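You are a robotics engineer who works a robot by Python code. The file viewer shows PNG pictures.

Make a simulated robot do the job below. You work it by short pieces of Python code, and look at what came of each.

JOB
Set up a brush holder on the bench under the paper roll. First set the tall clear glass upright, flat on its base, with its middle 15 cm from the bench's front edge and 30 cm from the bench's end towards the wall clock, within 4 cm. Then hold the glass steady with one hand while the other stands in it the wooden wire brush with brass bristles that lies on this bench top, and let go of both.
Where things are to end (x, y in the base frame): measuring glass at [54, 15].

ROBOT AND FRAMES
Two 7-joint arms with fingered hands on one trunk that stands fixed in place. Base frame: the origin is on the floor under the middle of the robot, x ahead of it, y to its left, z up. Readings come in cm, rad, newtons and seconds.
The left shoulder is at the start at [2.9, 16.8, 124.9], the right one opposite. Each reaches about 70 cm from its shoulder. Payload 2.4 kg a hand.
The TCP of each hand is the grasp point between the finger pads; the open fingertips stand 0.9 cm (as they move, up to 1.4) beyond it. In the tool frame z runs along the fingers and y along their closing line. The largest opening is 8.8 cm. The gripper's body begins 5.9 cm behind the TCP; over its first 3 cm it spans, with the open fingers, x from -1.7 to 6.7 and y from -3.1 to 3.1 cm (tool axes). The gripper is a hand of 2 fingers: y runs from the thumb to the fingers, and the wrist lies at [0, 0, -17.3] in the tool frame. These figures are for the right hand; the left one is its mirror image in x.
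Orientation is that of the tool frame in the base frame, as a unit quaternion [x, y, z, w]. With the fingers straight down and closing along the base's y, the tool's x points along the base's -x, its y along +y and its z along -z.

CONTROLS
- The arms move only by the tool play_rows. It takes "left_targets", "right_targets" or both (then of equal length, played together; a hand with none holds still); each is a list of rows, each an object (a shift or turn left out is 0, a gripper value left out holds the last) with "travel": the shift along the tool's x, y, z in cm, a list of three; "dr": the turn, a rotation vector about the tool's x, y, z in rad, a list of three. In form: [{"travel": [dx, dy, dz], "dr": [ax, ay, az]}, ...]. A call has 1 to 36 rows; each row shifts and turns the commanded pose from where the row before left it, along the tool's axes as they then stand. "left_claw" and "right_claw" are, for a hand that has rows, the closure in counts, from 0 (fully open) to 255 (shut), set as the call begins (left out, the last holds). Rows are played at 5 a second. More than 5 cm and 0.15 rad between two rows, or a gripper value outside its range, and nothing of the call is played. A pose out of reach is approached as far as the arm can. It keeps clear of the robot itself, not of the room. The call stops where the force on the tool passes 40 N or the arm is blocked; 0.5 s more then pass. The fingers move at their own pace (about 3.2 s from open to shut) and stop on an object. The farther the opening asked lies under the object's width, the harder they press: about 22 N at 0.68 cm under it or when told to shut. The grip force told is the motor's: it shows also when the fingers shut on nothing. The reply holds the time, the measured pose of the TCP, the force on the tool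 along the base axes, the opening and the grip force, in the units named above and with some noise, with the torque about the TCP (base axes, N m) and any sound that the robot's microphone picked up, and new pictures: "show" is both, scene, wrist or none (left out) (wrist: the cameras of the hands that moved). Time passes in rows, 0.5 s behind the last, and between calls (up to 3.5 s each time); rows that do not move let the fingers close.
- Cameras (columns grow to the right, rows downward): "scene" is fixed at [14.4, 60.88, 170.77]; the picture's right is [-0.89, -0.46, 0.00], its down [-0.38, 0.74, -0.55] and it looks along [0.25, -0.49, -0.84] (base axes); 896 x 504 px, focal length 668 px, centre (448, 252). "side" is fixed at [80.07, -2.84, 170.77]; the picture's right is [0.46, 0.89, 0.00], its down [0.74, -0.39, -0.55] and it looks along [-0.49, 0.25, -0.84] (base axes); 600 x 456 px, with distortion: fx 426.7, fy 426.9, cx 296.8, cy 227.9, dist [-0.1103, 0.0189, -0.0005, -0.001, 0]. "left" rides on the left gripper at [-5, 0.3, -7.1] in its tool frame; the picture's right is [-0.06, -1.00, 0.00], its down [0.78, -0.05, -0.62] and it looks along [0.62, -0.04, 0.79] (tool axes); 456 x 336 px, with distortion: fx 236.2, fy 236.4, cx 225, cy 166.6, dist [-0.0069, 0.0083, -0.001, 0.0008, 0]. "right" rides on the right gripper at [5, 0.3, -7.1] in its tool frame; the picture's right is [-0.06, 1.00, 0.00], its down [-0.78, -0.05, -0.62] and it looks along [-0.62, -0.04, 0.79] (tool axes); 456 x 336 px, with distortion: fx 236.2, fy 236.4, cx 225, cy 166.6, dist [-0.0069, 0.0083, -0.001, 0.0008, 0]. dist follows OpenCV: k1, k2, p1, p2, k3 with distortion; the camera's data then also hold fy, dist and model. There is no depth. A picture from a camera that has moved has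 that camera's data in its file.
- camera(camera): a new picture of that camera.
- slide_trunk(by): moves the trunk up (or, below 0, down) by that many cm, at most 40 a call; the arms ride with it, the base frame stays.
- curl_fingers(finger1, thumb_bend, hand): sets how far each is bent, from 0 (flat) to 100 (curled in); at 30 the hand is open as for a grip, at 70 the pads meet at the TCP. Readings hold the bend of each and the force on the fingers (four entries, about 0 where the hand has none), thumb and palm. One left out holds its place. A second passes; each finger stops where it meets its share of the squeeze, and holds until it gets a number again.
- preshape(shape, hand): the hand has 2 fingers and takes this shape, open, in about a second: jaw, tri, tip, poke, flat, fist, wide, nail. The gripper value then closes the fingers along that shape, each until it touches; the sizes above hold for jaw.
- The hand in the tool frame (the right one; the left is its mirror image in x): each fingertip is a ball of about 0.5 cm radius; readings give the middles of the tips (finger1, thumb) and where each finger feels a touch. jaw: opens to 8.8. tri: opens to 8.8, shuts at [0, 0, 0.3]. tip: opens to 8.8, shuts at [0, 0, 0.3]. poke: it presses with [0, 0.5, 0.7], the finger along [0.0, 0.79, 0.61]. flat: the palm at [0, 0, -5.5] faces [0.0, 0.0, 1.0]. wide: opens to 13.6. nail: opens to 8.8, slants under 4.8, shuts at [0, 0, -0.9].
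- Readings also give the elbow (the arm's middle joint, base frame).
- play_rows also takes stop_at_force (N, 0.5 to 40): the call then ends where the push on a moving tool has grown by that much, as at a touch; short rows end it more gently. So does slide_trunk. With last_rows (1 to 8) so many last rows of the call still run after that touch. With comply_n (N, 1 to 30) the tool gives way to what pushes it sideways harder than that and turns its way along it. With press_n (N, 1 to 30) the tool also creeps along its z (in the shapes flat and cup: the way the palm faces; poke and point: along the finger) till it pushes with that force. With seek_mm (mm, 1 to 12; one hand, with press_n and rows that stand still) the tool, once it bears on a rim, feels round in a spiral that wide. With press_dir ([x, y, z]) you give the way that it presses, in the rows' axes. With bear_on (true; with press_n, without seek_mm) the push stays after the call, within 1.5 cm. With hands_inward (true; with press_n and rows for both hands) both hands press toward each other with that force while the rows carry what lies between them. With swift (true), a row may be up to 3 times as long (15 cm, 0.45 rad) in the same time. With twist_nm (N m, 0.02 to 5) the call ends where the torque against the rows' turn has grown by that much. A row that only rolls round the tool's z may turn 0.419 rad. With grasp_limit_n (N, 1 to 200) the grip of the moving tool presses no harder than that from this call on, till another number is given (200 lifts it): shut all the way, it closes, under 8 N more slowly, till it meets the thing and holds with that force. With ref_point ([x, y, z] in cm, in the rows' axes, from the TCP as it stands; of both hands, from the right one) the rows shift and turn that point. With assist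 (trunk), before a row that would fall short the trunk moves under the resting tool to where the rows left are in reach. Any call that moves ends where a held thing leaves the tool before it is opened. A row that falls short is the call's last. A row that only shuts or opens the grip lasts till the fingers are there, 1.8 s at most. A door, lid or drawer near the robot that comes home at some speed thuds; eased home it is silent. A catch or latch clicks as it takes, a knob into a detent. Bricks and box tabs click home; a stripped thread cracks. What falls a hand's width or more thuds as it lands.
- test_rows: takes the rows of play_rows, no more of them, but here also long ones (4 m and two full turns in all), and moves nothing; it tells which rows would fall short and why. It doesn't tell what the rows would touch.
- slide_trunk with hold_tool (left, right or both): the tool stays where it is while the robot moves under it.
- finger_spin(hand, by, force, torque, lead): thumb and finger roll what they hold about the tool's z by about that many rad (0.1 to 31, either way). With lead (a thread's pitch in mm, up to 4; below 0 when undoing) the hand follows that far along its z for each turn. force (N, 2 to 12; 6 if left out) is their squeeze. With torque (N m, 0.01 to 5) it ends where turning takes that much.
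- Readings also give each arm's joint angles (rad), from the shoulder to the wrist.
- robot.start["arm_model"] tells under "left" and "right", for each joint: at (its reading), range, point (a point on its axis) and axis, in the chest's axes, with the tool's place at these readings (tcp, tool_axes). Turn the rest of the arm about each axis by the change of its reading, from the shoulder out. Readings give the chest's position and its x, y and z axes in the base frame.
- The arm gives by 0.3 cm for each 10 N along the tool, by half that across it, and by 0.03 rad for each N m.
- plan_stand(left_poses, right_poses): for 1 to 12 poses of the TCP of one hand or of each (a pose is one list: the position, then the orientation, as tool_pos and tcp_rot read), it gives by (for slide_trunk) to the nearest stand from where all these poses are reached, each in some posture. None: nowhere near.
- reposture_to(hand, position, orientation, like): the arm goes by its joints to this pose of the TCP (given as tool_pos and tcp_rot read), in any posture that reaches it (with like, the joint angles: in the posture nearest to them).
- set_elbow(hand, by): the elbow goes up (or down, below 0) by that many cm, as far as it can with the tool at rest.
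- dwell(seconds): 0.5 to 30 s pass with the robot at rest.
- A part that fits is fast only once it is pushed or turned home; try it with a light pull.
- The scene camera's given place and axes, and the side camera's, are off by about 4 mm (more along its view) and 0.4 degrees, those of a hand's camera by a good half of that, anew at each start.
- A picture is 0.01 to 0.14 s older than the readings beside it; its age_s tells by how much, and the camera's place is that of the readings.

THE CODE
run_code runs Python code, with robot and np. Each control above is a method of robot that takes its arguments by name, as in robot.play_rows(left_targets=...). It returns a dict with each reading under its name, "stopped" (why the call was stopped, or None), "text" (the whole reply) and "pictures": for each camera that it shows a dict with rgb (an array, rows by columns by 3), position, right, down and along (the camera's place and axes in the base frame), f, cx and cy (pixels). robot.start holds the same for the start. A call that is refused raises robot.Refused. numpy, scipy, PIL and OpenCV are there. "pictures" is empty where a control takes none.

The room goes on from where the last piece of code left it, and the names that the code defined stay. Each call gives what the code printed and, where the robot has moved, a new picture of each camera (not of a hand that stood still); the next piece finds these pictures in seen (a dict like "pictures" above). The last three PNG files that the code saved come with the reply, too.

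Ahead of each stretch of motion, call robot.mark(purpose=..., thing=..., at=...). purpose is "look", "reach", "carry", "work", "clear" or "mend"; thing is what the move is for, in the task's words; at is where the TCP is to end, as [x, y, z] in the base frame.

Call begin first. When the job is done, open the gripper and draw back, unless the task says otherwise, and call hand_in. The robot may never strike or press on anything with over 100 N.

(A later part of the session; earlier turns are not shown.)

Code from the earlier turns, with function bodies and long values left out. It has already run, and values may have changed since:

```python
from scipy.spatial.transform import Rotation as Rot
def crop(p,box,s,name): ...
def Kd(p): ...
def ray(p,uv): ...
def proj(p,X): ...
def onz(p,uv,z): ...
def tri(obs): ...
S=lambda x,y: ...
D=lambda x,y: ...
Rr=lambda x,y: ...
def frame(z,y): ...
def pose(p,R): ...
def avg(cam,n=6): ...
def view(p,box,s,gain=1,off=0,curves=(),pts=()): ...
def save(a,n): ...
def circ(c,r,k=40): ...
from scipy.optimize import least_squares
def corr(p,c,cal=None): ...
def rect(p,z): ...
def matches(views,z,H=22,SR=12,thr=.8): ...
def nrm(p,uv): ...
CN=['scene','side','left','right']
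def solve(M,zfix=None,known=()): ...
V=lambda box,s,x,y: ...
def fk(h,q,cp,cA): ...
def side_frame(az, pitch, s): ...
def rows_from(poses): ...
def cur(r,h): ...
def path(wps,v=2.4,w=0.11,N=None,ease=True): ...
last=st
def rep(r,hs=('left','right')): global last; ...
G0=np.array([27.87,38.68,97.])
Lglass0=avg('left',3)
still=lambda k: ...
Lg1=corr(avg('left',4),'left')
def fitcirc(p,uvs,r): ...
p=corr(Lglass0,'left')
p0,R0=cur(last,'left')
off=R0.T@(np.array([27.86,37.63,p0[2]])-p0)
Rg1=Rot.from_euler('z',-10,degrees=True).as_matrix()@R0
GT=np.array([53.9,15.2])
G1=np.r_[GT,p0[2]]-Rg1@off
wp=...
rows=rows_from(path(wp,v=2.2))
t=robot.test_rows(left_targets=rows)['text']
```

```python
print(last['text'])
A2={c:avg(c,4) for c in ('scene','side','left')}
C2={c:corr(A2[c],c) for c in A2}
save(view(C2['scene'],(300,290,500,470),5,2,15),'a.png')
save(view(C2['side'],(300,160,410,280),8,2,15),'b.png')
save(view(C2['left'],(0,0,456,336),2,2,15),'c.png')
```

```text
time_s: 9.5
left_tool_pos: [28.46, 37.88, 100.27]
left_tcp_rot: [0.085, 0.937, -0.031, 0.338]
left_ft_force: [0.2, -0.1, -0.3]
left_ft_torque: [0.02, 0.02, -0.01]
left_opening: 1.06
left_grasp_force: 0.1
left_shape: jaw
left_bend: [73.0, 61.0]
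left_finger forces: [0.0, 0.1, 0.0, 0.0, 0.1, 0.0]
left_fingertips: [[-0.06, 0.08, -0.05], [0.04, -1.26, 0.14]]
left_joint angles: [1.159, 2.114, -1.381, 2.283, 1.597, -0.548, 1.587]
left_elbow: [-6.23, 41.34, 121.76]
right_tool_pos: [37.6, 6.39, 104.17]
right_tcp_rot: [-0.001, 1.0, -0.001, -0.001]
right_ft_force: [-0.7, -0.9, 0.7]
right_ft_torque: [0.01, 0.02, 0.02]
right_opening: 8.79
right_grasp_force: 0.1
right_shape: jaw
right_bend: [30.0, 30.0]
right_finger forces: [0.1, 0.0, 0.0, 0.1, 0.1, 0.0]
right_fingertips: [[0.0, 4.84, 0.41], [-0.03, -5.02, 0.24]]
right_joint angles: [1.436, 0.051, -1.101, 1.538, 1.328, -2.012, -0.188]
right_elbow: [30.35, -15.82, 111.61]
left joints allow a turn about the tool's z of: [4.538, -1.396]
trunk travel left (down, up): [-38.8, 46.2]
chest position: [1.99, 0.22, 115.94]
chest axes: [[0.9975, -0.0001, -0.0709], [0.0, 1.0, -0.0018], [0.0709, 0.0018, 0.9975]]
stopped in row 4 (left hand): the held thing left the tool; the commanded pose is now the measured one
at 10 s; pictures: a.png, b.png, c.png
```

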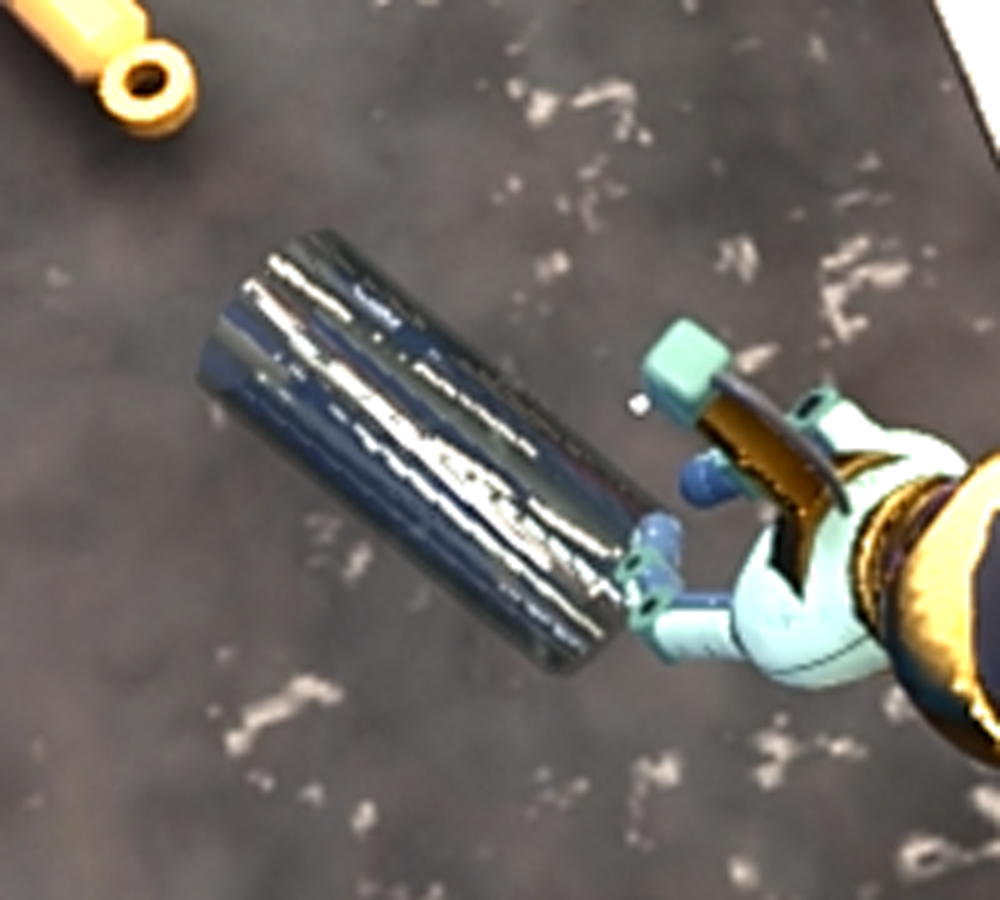

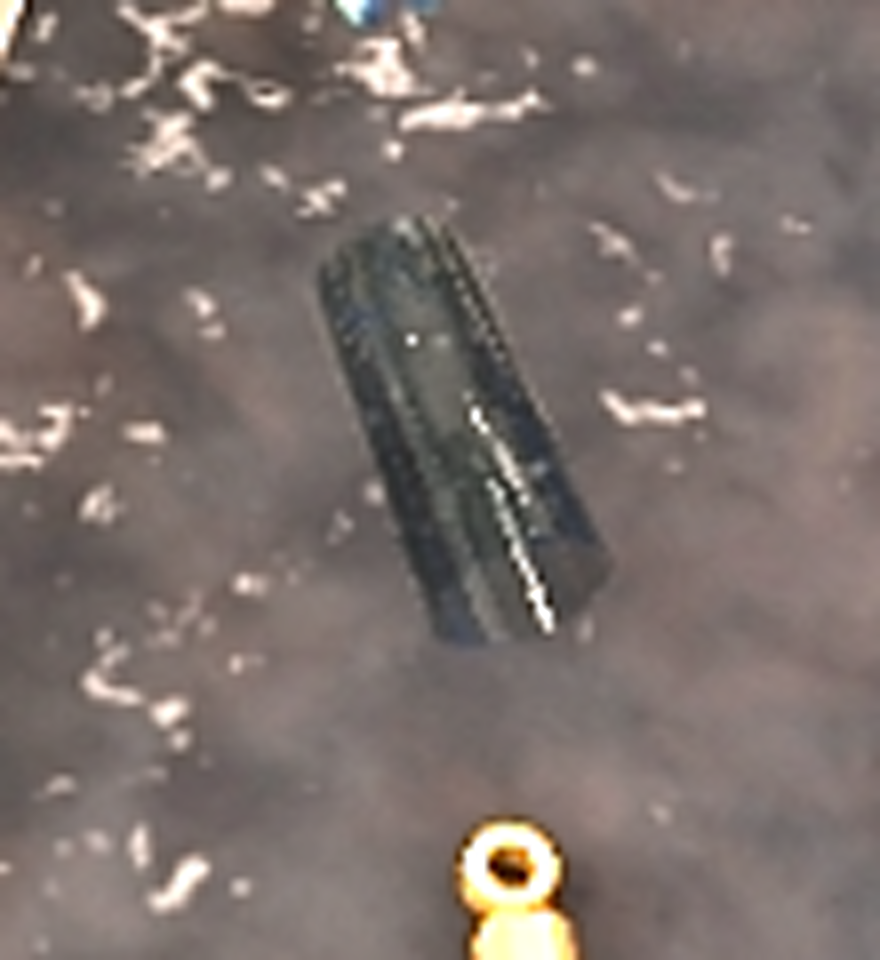

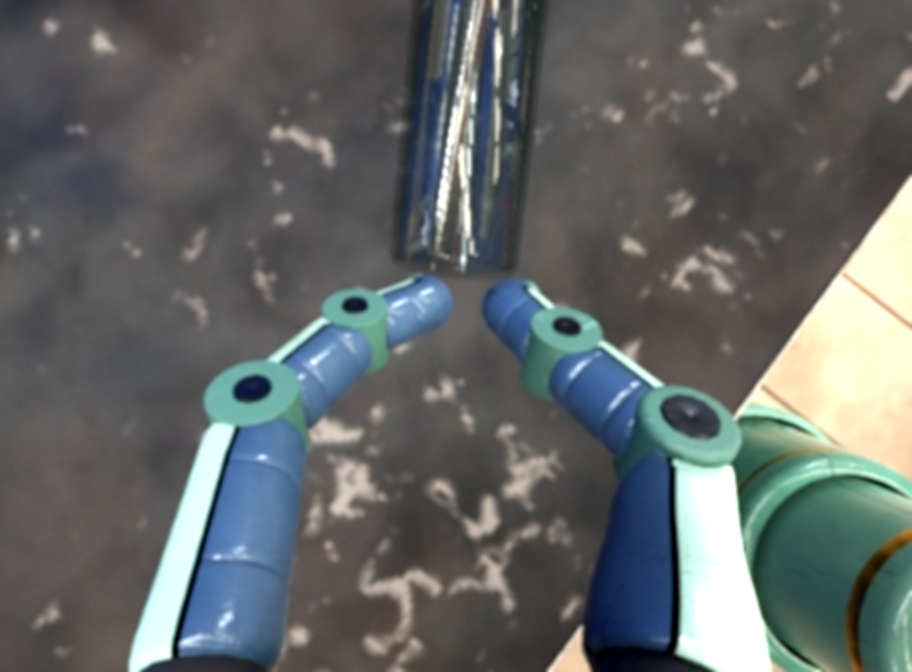

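```python
RB,RT,HG=2.37,2.7,11.95
def glass_curves(base,ax,k=50):
    ax=np.array(ax,float);ax/=np.linalg.norm(ax);a=np.cross(ax,[.3,.9,.1]);a/=np.linalg.norm(a);b=np.cross(ax,a)
    t=np.linspace(0,2*np.pi,k,endpoint=False);c=np.outer(np.cos(t),a)+np.outer(np.sin(t),b)
    return [np.array(base)+RB*c,np.array(base)+HG*ax+RT*c]
def sil_res(base,ax,obs):
    out=[]
    for p,uv in obs:
        o,v=ray(p,uv);w=np.cross(ax,v);d=abs((o-base)@w)/np.linalg.norm(w)
        s=np.linalg.lstsq(np.stack([ax,-v],1),o-base,rcond=None)[0][0]
        out.append(d-(RB+(RT-RB)*s/HG))
    return out
b1=onz(C2['left'],V((0,0),2,455,264),90.3);print(b1)
print(onz(C2['left'],V((0,0),2,481,0),90.55))
m1,e=tri([(C2['scene'],V((300,290),5,264,306)),(C2['side'],V((300,160),8,525,597))]);print(m1,e)
ax=(m1-b1);print(np.linalg.norm(ax));ax/=np.linalg.norm(ax);print(ax,np.degrees(np.arctan2(ax[1],ax[0])))
print(sil_res(b1,ax,[(C2['left'],V((0,0),2,*a)) for a in [(393,240),(520,245),(414,10),(547,10)]]))
cs=glass_curves(b1,ax)
save(view(C2['scene'],(300,290,500,470),5,2,15,cs),'a.png')
save(view(C2['side'],(300,160,410,280),8,2,15,cs),'b.png')
save(view(C2['left'],(0,0,456,336),2,2,15,cs),'c.png')
```

```text
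[30.9141262  36.76999371 90.3       ]
[41.00167442 34.4819597  90.55      ]
[42.38 34.13 90.79] [0.0, 0.0]
11.776074425324566
[ 0.9736584  -0.22418283  0.04160979] -12.966255439825808
[np.float64(0.10091143382984002), np.float64(0.04169392905742564), np.float64(-0.07171715192794137), np.float64(-0.12138465932248765)]
at 10 s; pictures: a.png, b.png, c.png
```

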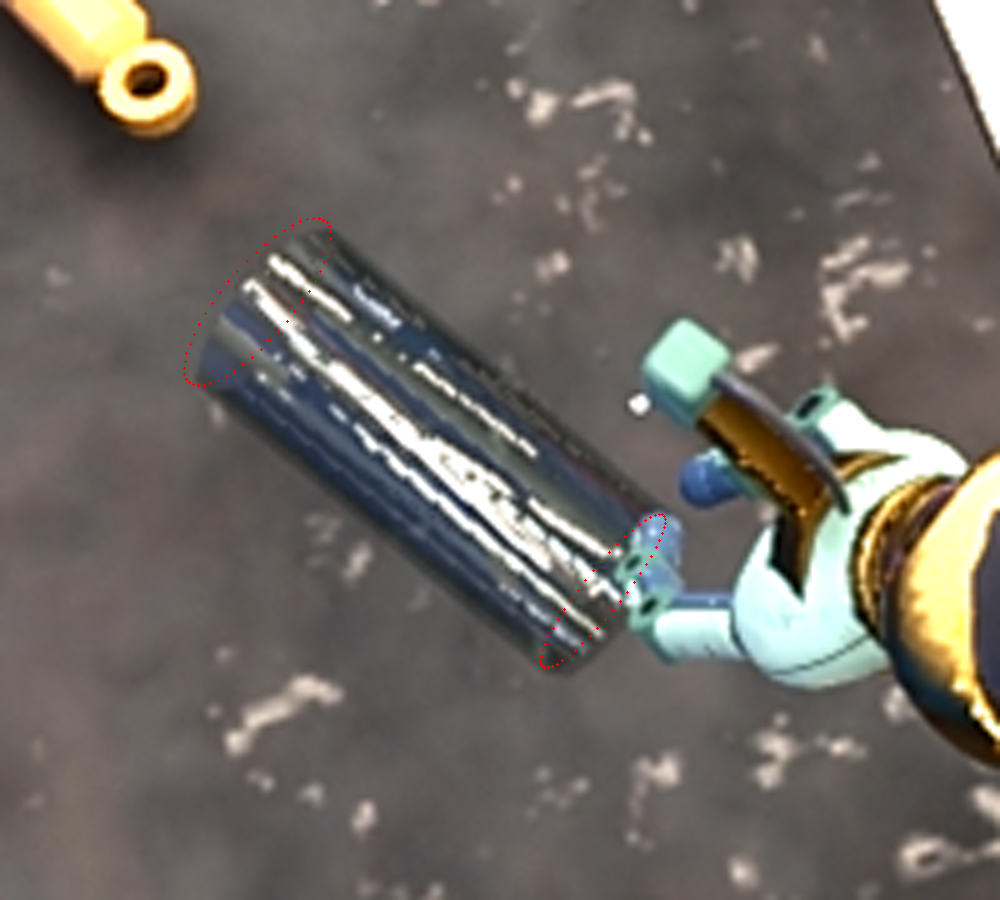

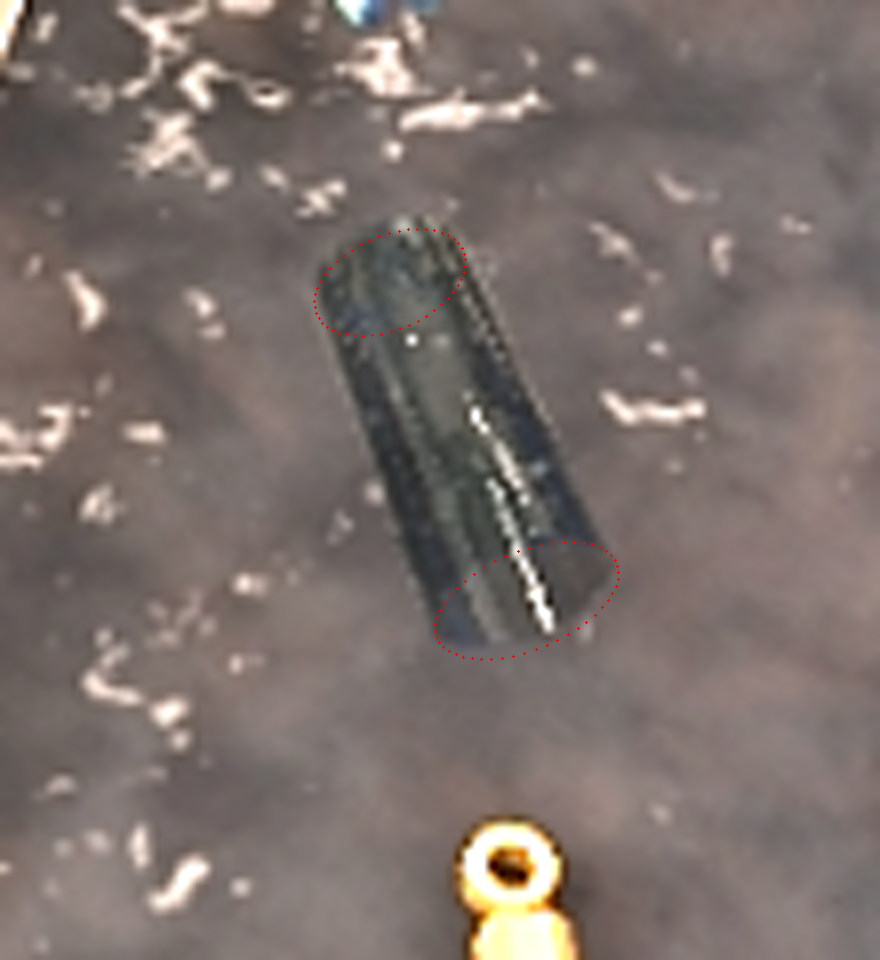

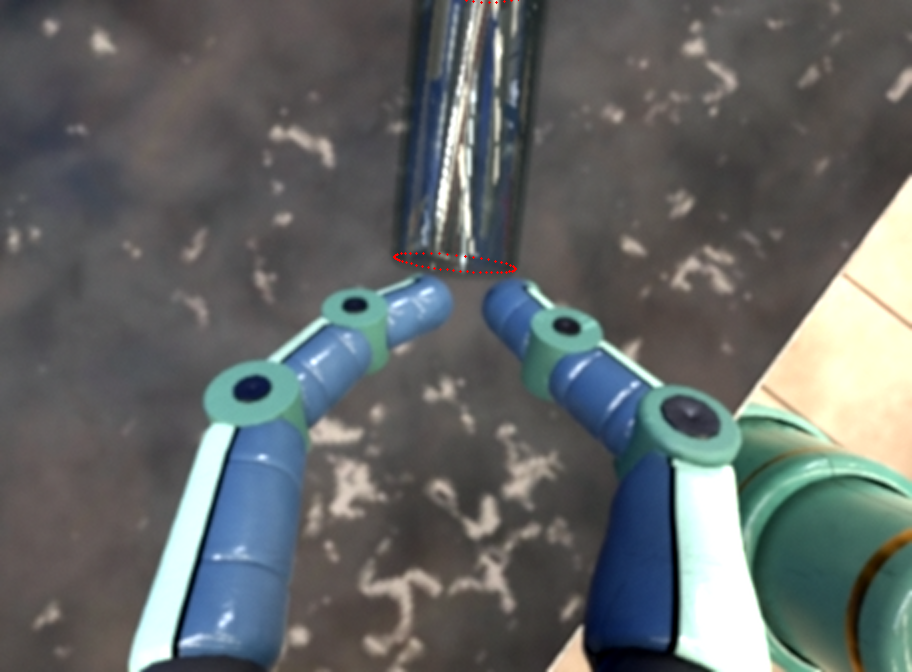

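```python
b1=np.array([30.62,36.84,90.38]);ax=np.array([np.cos(np.radians(-12.9)),np.sin(np.radians(-12.9)),0.023])
G2=b1+6.3*ax;G2[2]=89.45
Rg2=side_frame(-12.9,93,1)
robot.mark(purpose='mend',thing='tall clear glass',at=G2.tolist())
pre=G2+[0,0,6]
p0,R0=cur(last,'left')
print(robot.test_rows(left_targets=rows_from([(p0,R0),(pre,Rg2),(G2,Rg2),(G2+[0,0,8],Rg2),(np.array([48,23,101]),side_frame(-20,35,1)),(np.array([55.5,14.5,99]),side_frame(-25,4,1)),(np.array([55.5,14.5,94.3]),side_frame(-25,4,1))]))['text'])
rows=rows_from(path([(p0,R0),(np.array([34.5,36,99]),side_frame(-12,80,1)),(pre,Rg2)],N=13))
rep(robot.play_rows(left_targets=rows,left_claw=0),['left'])
p=corr(avg('left',3),'left')
save(view(p,(0,0,456,336),2,2,15,glass_curves(b1,ax)),'a.png')
```

```text
every row is in reach
left fingertips at the last pose, as now bent (base frame): [[56.0, 14.7, 94.2], [55.4, 13.4, 94.2]]
t 12.7 stopped: None chest [2.07, 0.15, 115.98]
left
  tool_pos=[36.95, 35.44, 95.39]
  tcp_rot=[0.11, 0.994, 0.004, -0.026]
  ft_force=[0.3, -1.2, -0.6]
  ft_torque=[-0.01, 0.01, -0.02]
  opening=8.77
  grasp_force=0.1
  finger forces=[0.1, 0.1, 0.0, 0.0, 0.0, 0.1]
  fingertips=[[0.03, 4.89, 0.36], [0.04, -4.96, 0.34]]
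  joint angles=[1.1, 1.271, -1.009, 1.707, 1.429, -1.682, 1.74]
  elbow=[13.18, 41.91, 111.73]
 * left joints allow a turn about the tool's z of [4.712, -1.222]
at 13 s; pictures: scene, left, side, a.png
```

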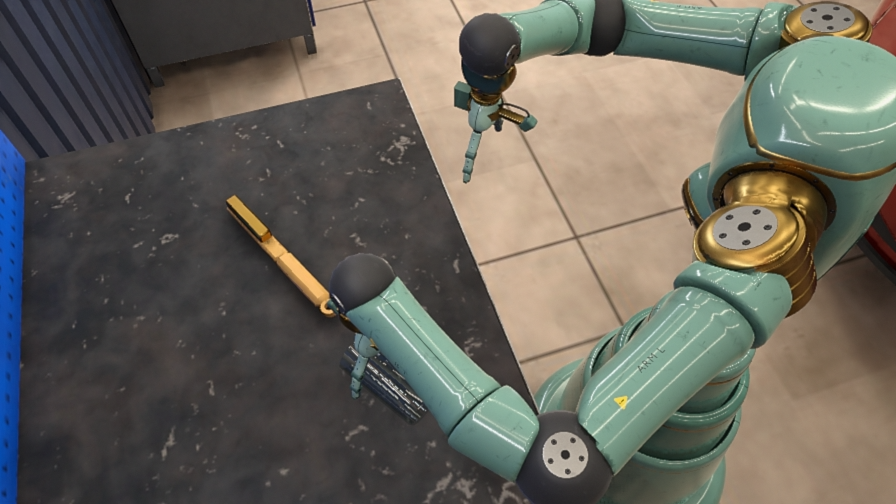

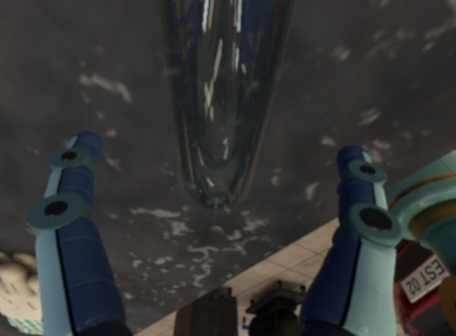

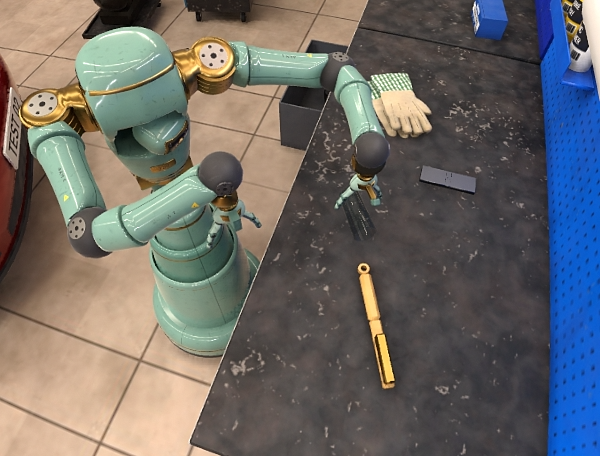

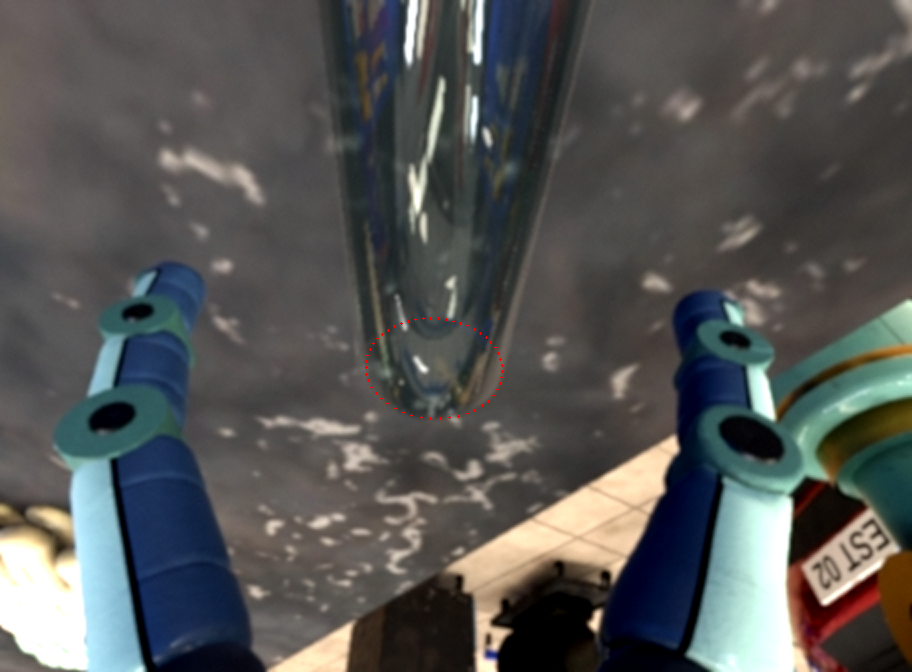

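```python
G2[2]=89.3
robot.mark(purpose='mend',thing='tall clear glass',at=G2.tolist())
rows=rows_from(path([cur(last,'left'),(G2,Rg2)],N=6))
r=robot.play_rows(left_targets=rows,stop_at_force=5);rep(r,['left'])
if not r['stopped']:
    rep(robot.play_rows(left_targets=still(3),left_claw=255,grasp_limit_n=7),['left'])
    save(view(avg('left',3),(0,0,456,336),2,2,15),'a.png')
    save(view(avg('side',4),(310,150,410,260),9,2,15),'b.png')
```

```text
t 15.5 stopped: None chest [2.06, 0.16, 115.98]
left
  tool_pos=[36.59, 35.46, 89.41]
  tcp_rot=[0.114, 0.993, 0.004, -0.027]
  ft_force=[-0.6, 0.0, -0.7]
  ft_torque=[0.04, 0.03, 0.03]
  opening=8.77
  grasp_force=0.0
  finger forces=[0.0, 0.0, 0.0, 0.0, 0.0, 0.0]
  fingertips=[[0.03, 4.89, 0.36], [0.04, -4.96, 0.34]]
  joint angles=[0.97, 1.243, -1.058, 1.66, 1.363, -1.515, 1.716]
  elbow=[13.21, 41.42, 110.27]
 * left joints allow a turn about the tool's z of [4.712, -1.222]
t 18.9 stopped: None chest [2.06, 0.16, 115.98]
left
  tool_pos=[36.58, 35.63, 89.43]
  tcp_rot=[0.114, 0.993, 0.004, -0.027]
  ft_force=[0.3, -1.2, 0.0]
  ft_torque=[-0.01, 0.0, -0.04]
  opening=3.45
  grasp_force=6.9
  finger forces=[7.2, 0.0, 0.0, 0.1, 7.0, 0.1]
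  fingertips=[[-0.04, 1.72, 0.41], [0.0, -3.2, 0.16]]
  joint angles=[0.97, 1.243, -1.058, 1.658, 1.363, -1.513, 1.714]
  elbow=[13.21, 41.42, 110.27]
 * left_mean force [-0.01, 0.04, -0.01]
 * left_touch [[-0.04, 1.61, 0.3], [0.02, -3.01, -0.58]]
 * right_mean force [-0.16, -0.15, 0.03]
 * left joints allow a turn about the tool's z of [4.712, -1.222]
at 19 s; pictures: scene, left, side, a.png, b.png
```

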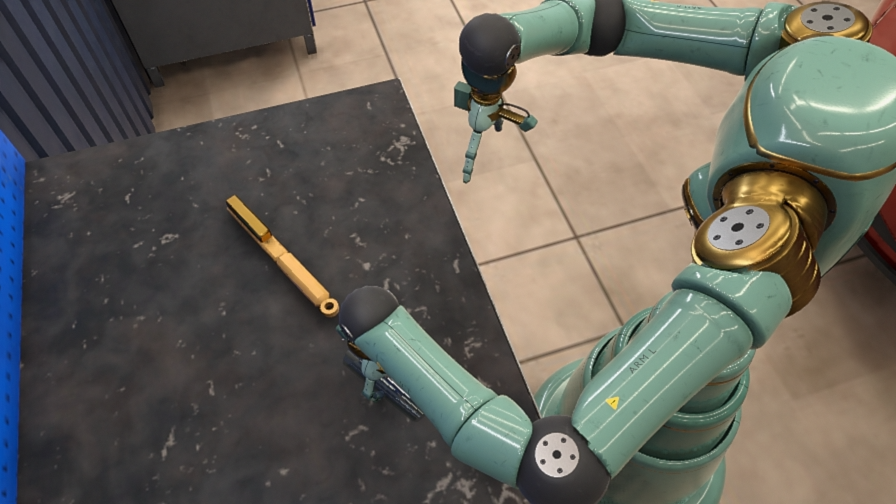

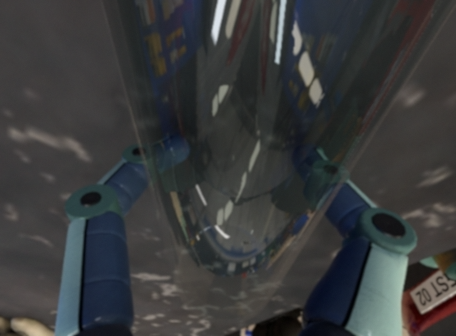

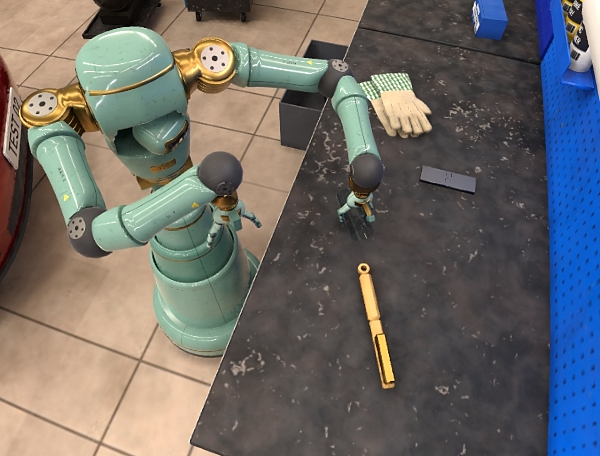

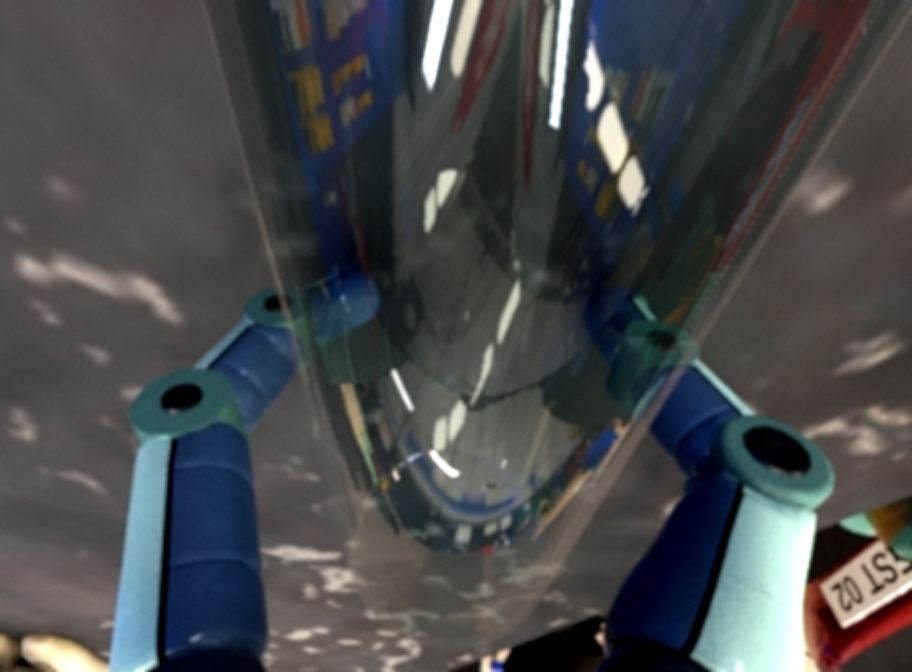

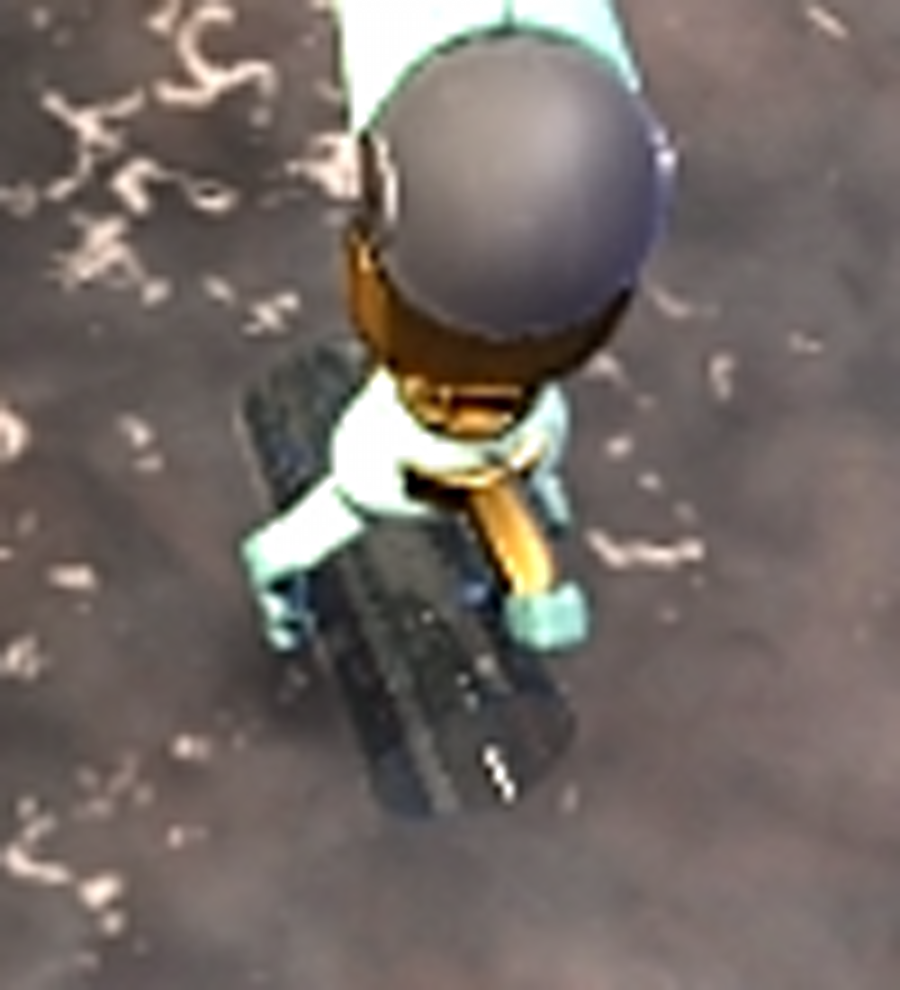

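```python
p0,R0=cur(last,'left')
robot.mark(purpose='carry',thing='tall clear glass',at=(p0+[0,0,2]).tolist())
rep(robot.play_rows(left_targets=rows_from(path([(p0,R0),(p0+[0,0,2],R0)],N=4))),['left'])
A3={c:corr(avg(c,3),c) for c in('left','side','scene')}
save(view(A3['left'],(0,0,456,336),2,2,15),'a.png')
save(view(A3['side'],(310,150,410,260),9,2,15),'b.png')
```

```text
t 20.0 stopped: None chest [2.06, 0.16, 115.98]
left
  tool_pos=[36.49, 35.57, 91.37]
  tcp_rot=[0.114, 0.993, 0.004, -0.027]
  ft_force=[0.0, -0.3, 0.3]
  ft_torque=[0.0, -0.03, 0.04]
  opening=3.44
  grasp_force=7.0
  finger forces=[7.4, 0.1, 0.1, 0.0, 7.2, 0.0]
  fingertips=[[-0.04, 1.72, 0.41], [0.0, -3.2, 0.16]]
  joint angles=[1.002, 1.264, -1.033, 1.691, 1.386, -1.567, 1.724]
  elbow=[12.51, 41.93, 110.77]
 * left_touch [[0.03, 1.56, 0.27], [0.05, -2.98, -0.55]]
 * left joints allow a turn about the tool's z of [4.712, -1.222]
at 20 s; pictures: scene, left, side, a.png, b.png
```

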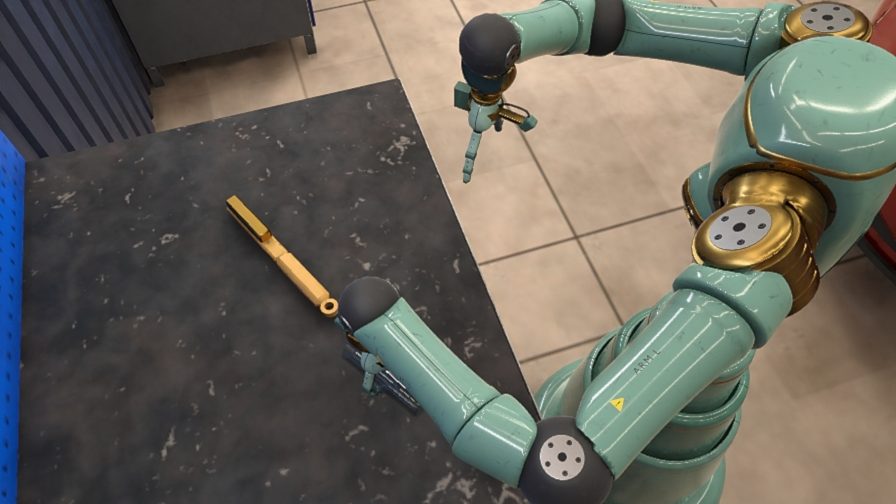

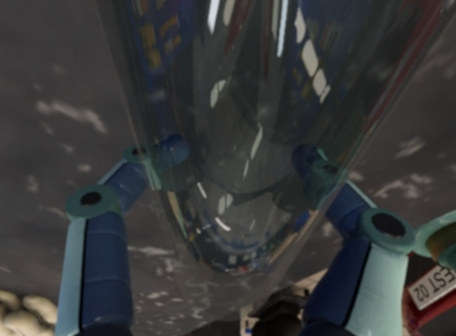

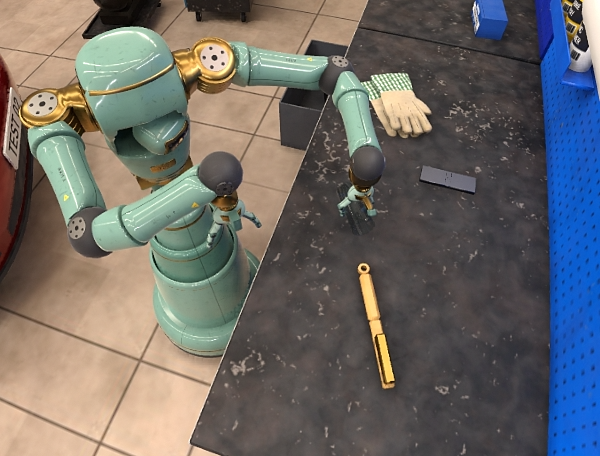

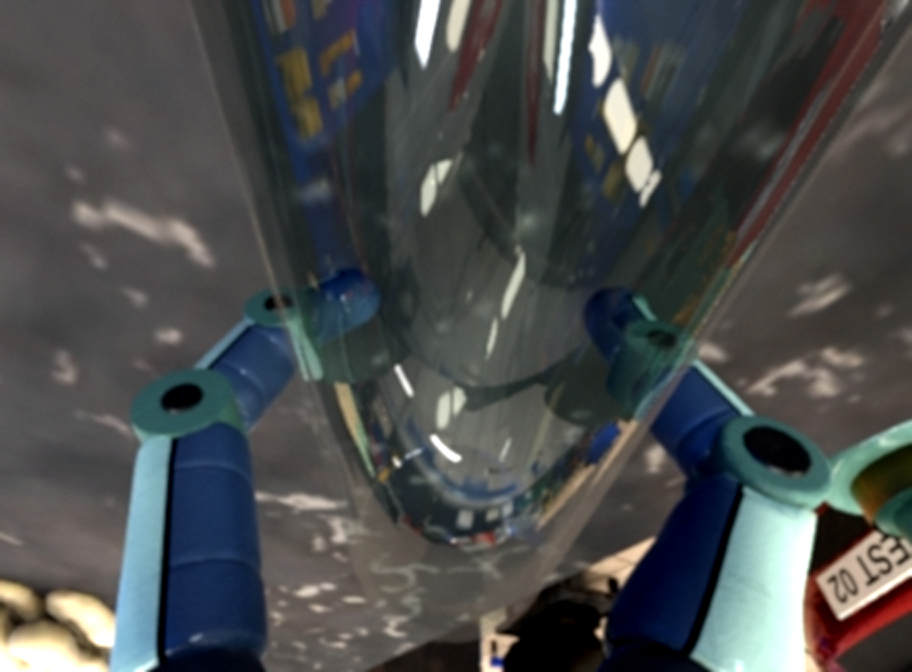

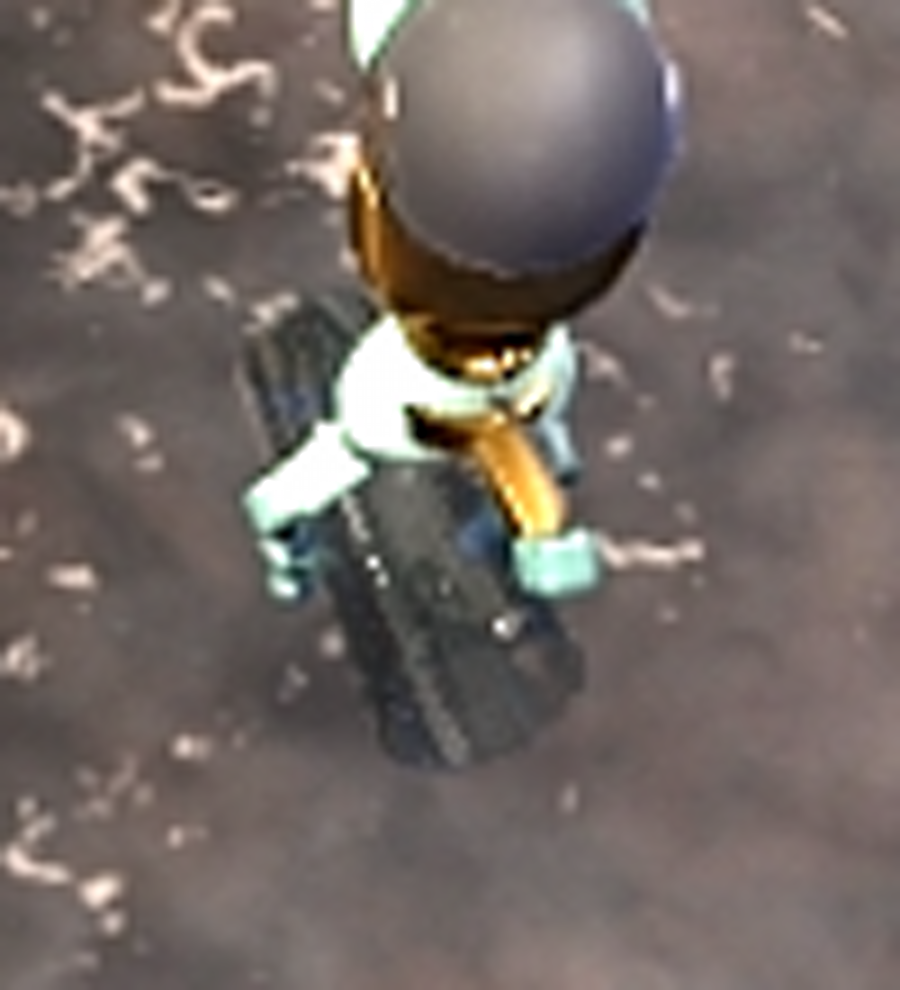

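```python
p0,R0=cur(last,'left')
Rg3=side_frame(-25,6,1)
G3=np.r_[GT,94.3]-Rg3@np.array([0,-.85,-1.15]);G3[2]=94.2;print(G3)
robot.mark(purpose='carry',thing='tall clear glass',at=G3.tolist())
wp=[(p0,R0),(np.array([38.5,32.5,95.2]),side_frame(-15,75,1)),(np.array([45.5,23.5,98]),side_frame(-20,38,1)),(G3+[-1.5,1.2,3.4],side_frame(-24,11,1)),(G3+[0,0,2],Rg3)]
rows=rows_from(path(wp,v=1.8,w=.08))
t=robot.test_rows(left_targets=rows)['text'];print(len(rows),t)
if t.startswith('every'):
    rep(robot.play_rows(left_targets=rows),['left'])
    A4={c:corr(avg(c,4),c) for c in CN}
    save(view(A4['left'],(0,0,456,336),2,2,15),'a.png')
    save(view(A4['side'],(260,230,380,350),8,2,15),'b.png')
    save(view(A4['scene'],(290,130,430,270),7,2,15),'c.png')
```

```text
[55.2957699  15.48701304 94.2       ]
25 every row is in reach
left fingertips at the last pose, as now bent (base frame): [[56.5, 16.8, 96.2], [54.3, 12.4, 96.3]]
t 25.4 stopped: None chest [2.16, 0.04, 116.15]
left
  tool_pos=[55.6, 15.45, 96.18]
  tcp_rot=[0.159, 0.726, -0.145, 0.653]
  ft_force=[-0.6, 0.5, -0.9]
  ft_torque=[0.0, 0.0, -0.01]
  opening=3.62
  grasp_force=7.0
  finger forces=[7.8, 0.0, 0.0, 0.0, 7.6, 0.0]
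  fingertips=[[-0.04, 1.72, 0.41], [0.0, -3.2, 0.16]]
  joint angles=[0.641, 0.731, -0.737, 1.585, 0.255, -0.168, 2.215]
  elbow=[16.81, 33.46, 99.35]
 * left_touch [[-0.04, 1.42, 0.25], [0.04, -3.01, -0.64]]
 * left joints allow a turn about the tool's z of [6.283, -2.618]
at 25 s; pictures: scene, left, side, a.png, b.png, c.png
```

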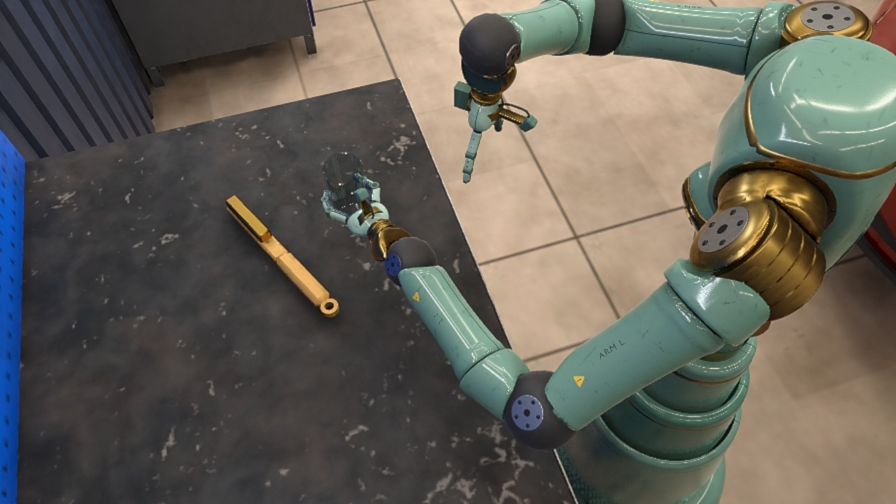

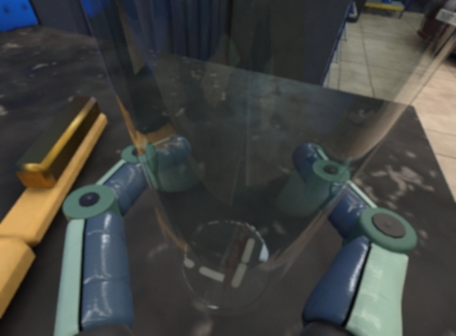

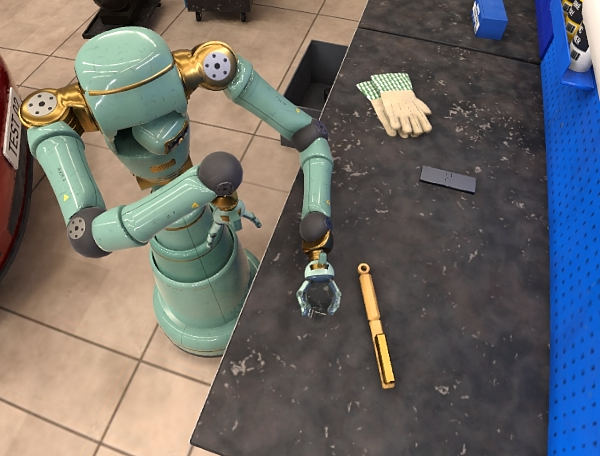

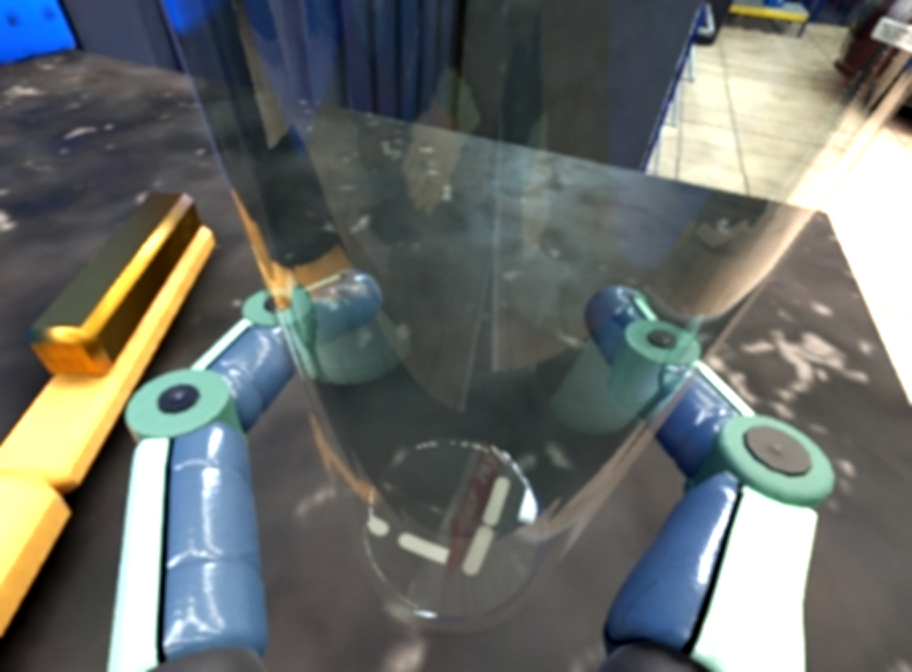

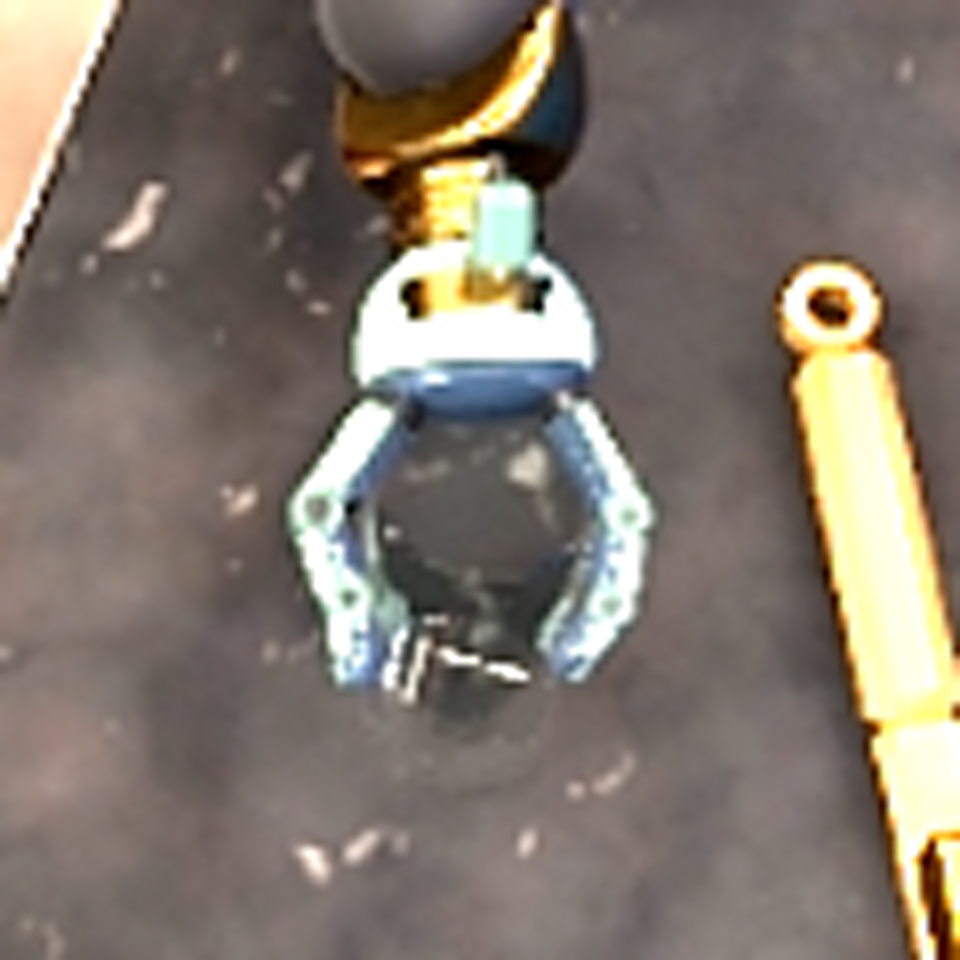

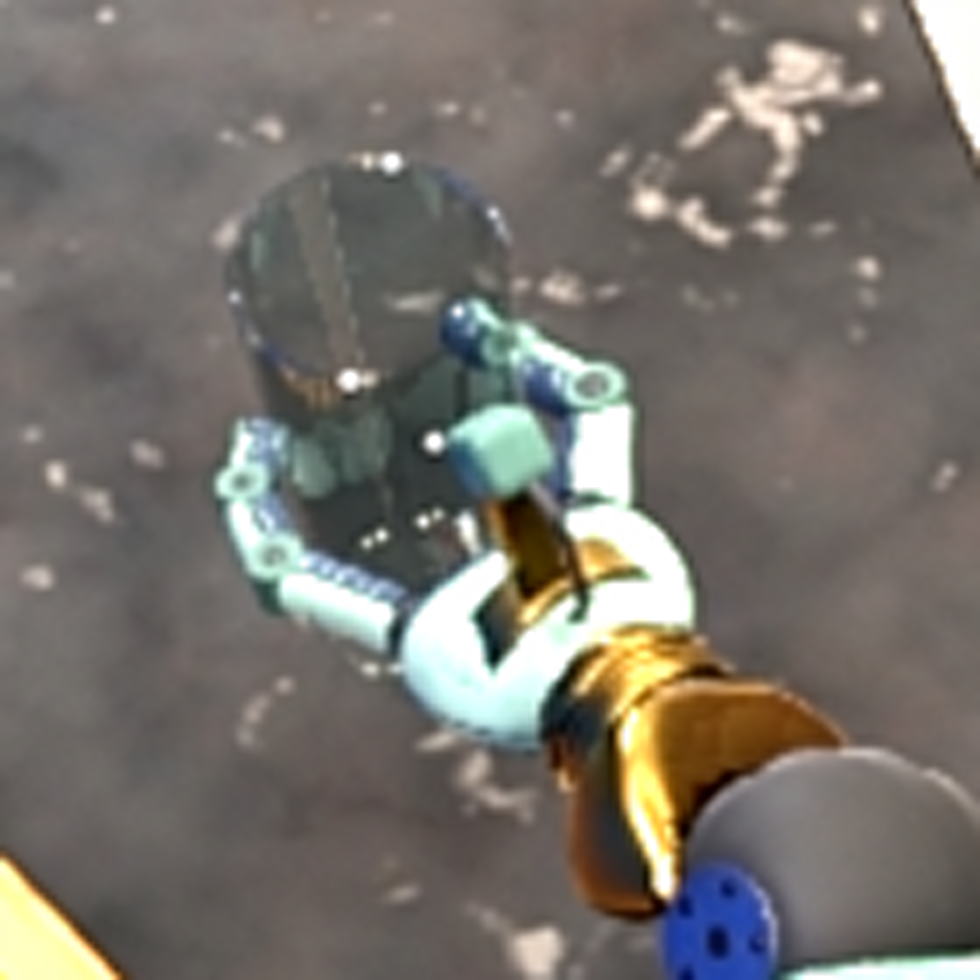

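```python
rim,e=tri([(A4['scene'],V((290,130),7,368,270)),(A4['side'],V((260,230),8,487,475))]);print('rim',rim,e)
fl,e=tri([(A4['left'],V((0,0),2,452,529)),(A4['side'],V((260,230),8,457,688))]);print('floor',fl,e)
obs=[(A4['left'],V((0,0),2,*a)) for a in [(162,5),(232,200),(318,445),(908,100),(800,235),(572,545)]]
def f(x):
    a=np.array([x[2],x[3],1]);a/=np.linalg.norm(a);return sil_res(np.array([x[0],x[1],fl[2]-.8]),a,obs)
s=least_squares(f,[54,15,0,0]);print(s.x,s.fun)
print('tilt',(rim-fl)/np.linalg.norm(rim-fl))
a=(rim-fl)/np.linalg.norm(rim-fl)
cs=glass_curves(rim-HG*a,a)
save(view(A4['left'],(0,0,456,336),2,2,15,cs),'a.png')
save(view(A4['side'],(260,230,380,350),8,3,25,cs),'b.png')
save(view(A4['scene'],(290,130,430,270),7,2,15,cs),'c.png')
```

```text
rim [ 53.68  15.67 101.92] [0.02, 0.02]
floor [54.01 15.36 90.29] [0.06, 0.06]
[ 5.41121089e+01  1.53096920e+01 -1.90015910e-02  2.65024691e-02] [ 0.00282138 -0.00391224  0.00097369  0.0134185  -0.01544607  0.00198007]
tilt [-0.02835341  0.02663503  0.99924304]
at 25 s; pictures: a.png, b.png, c.png
```

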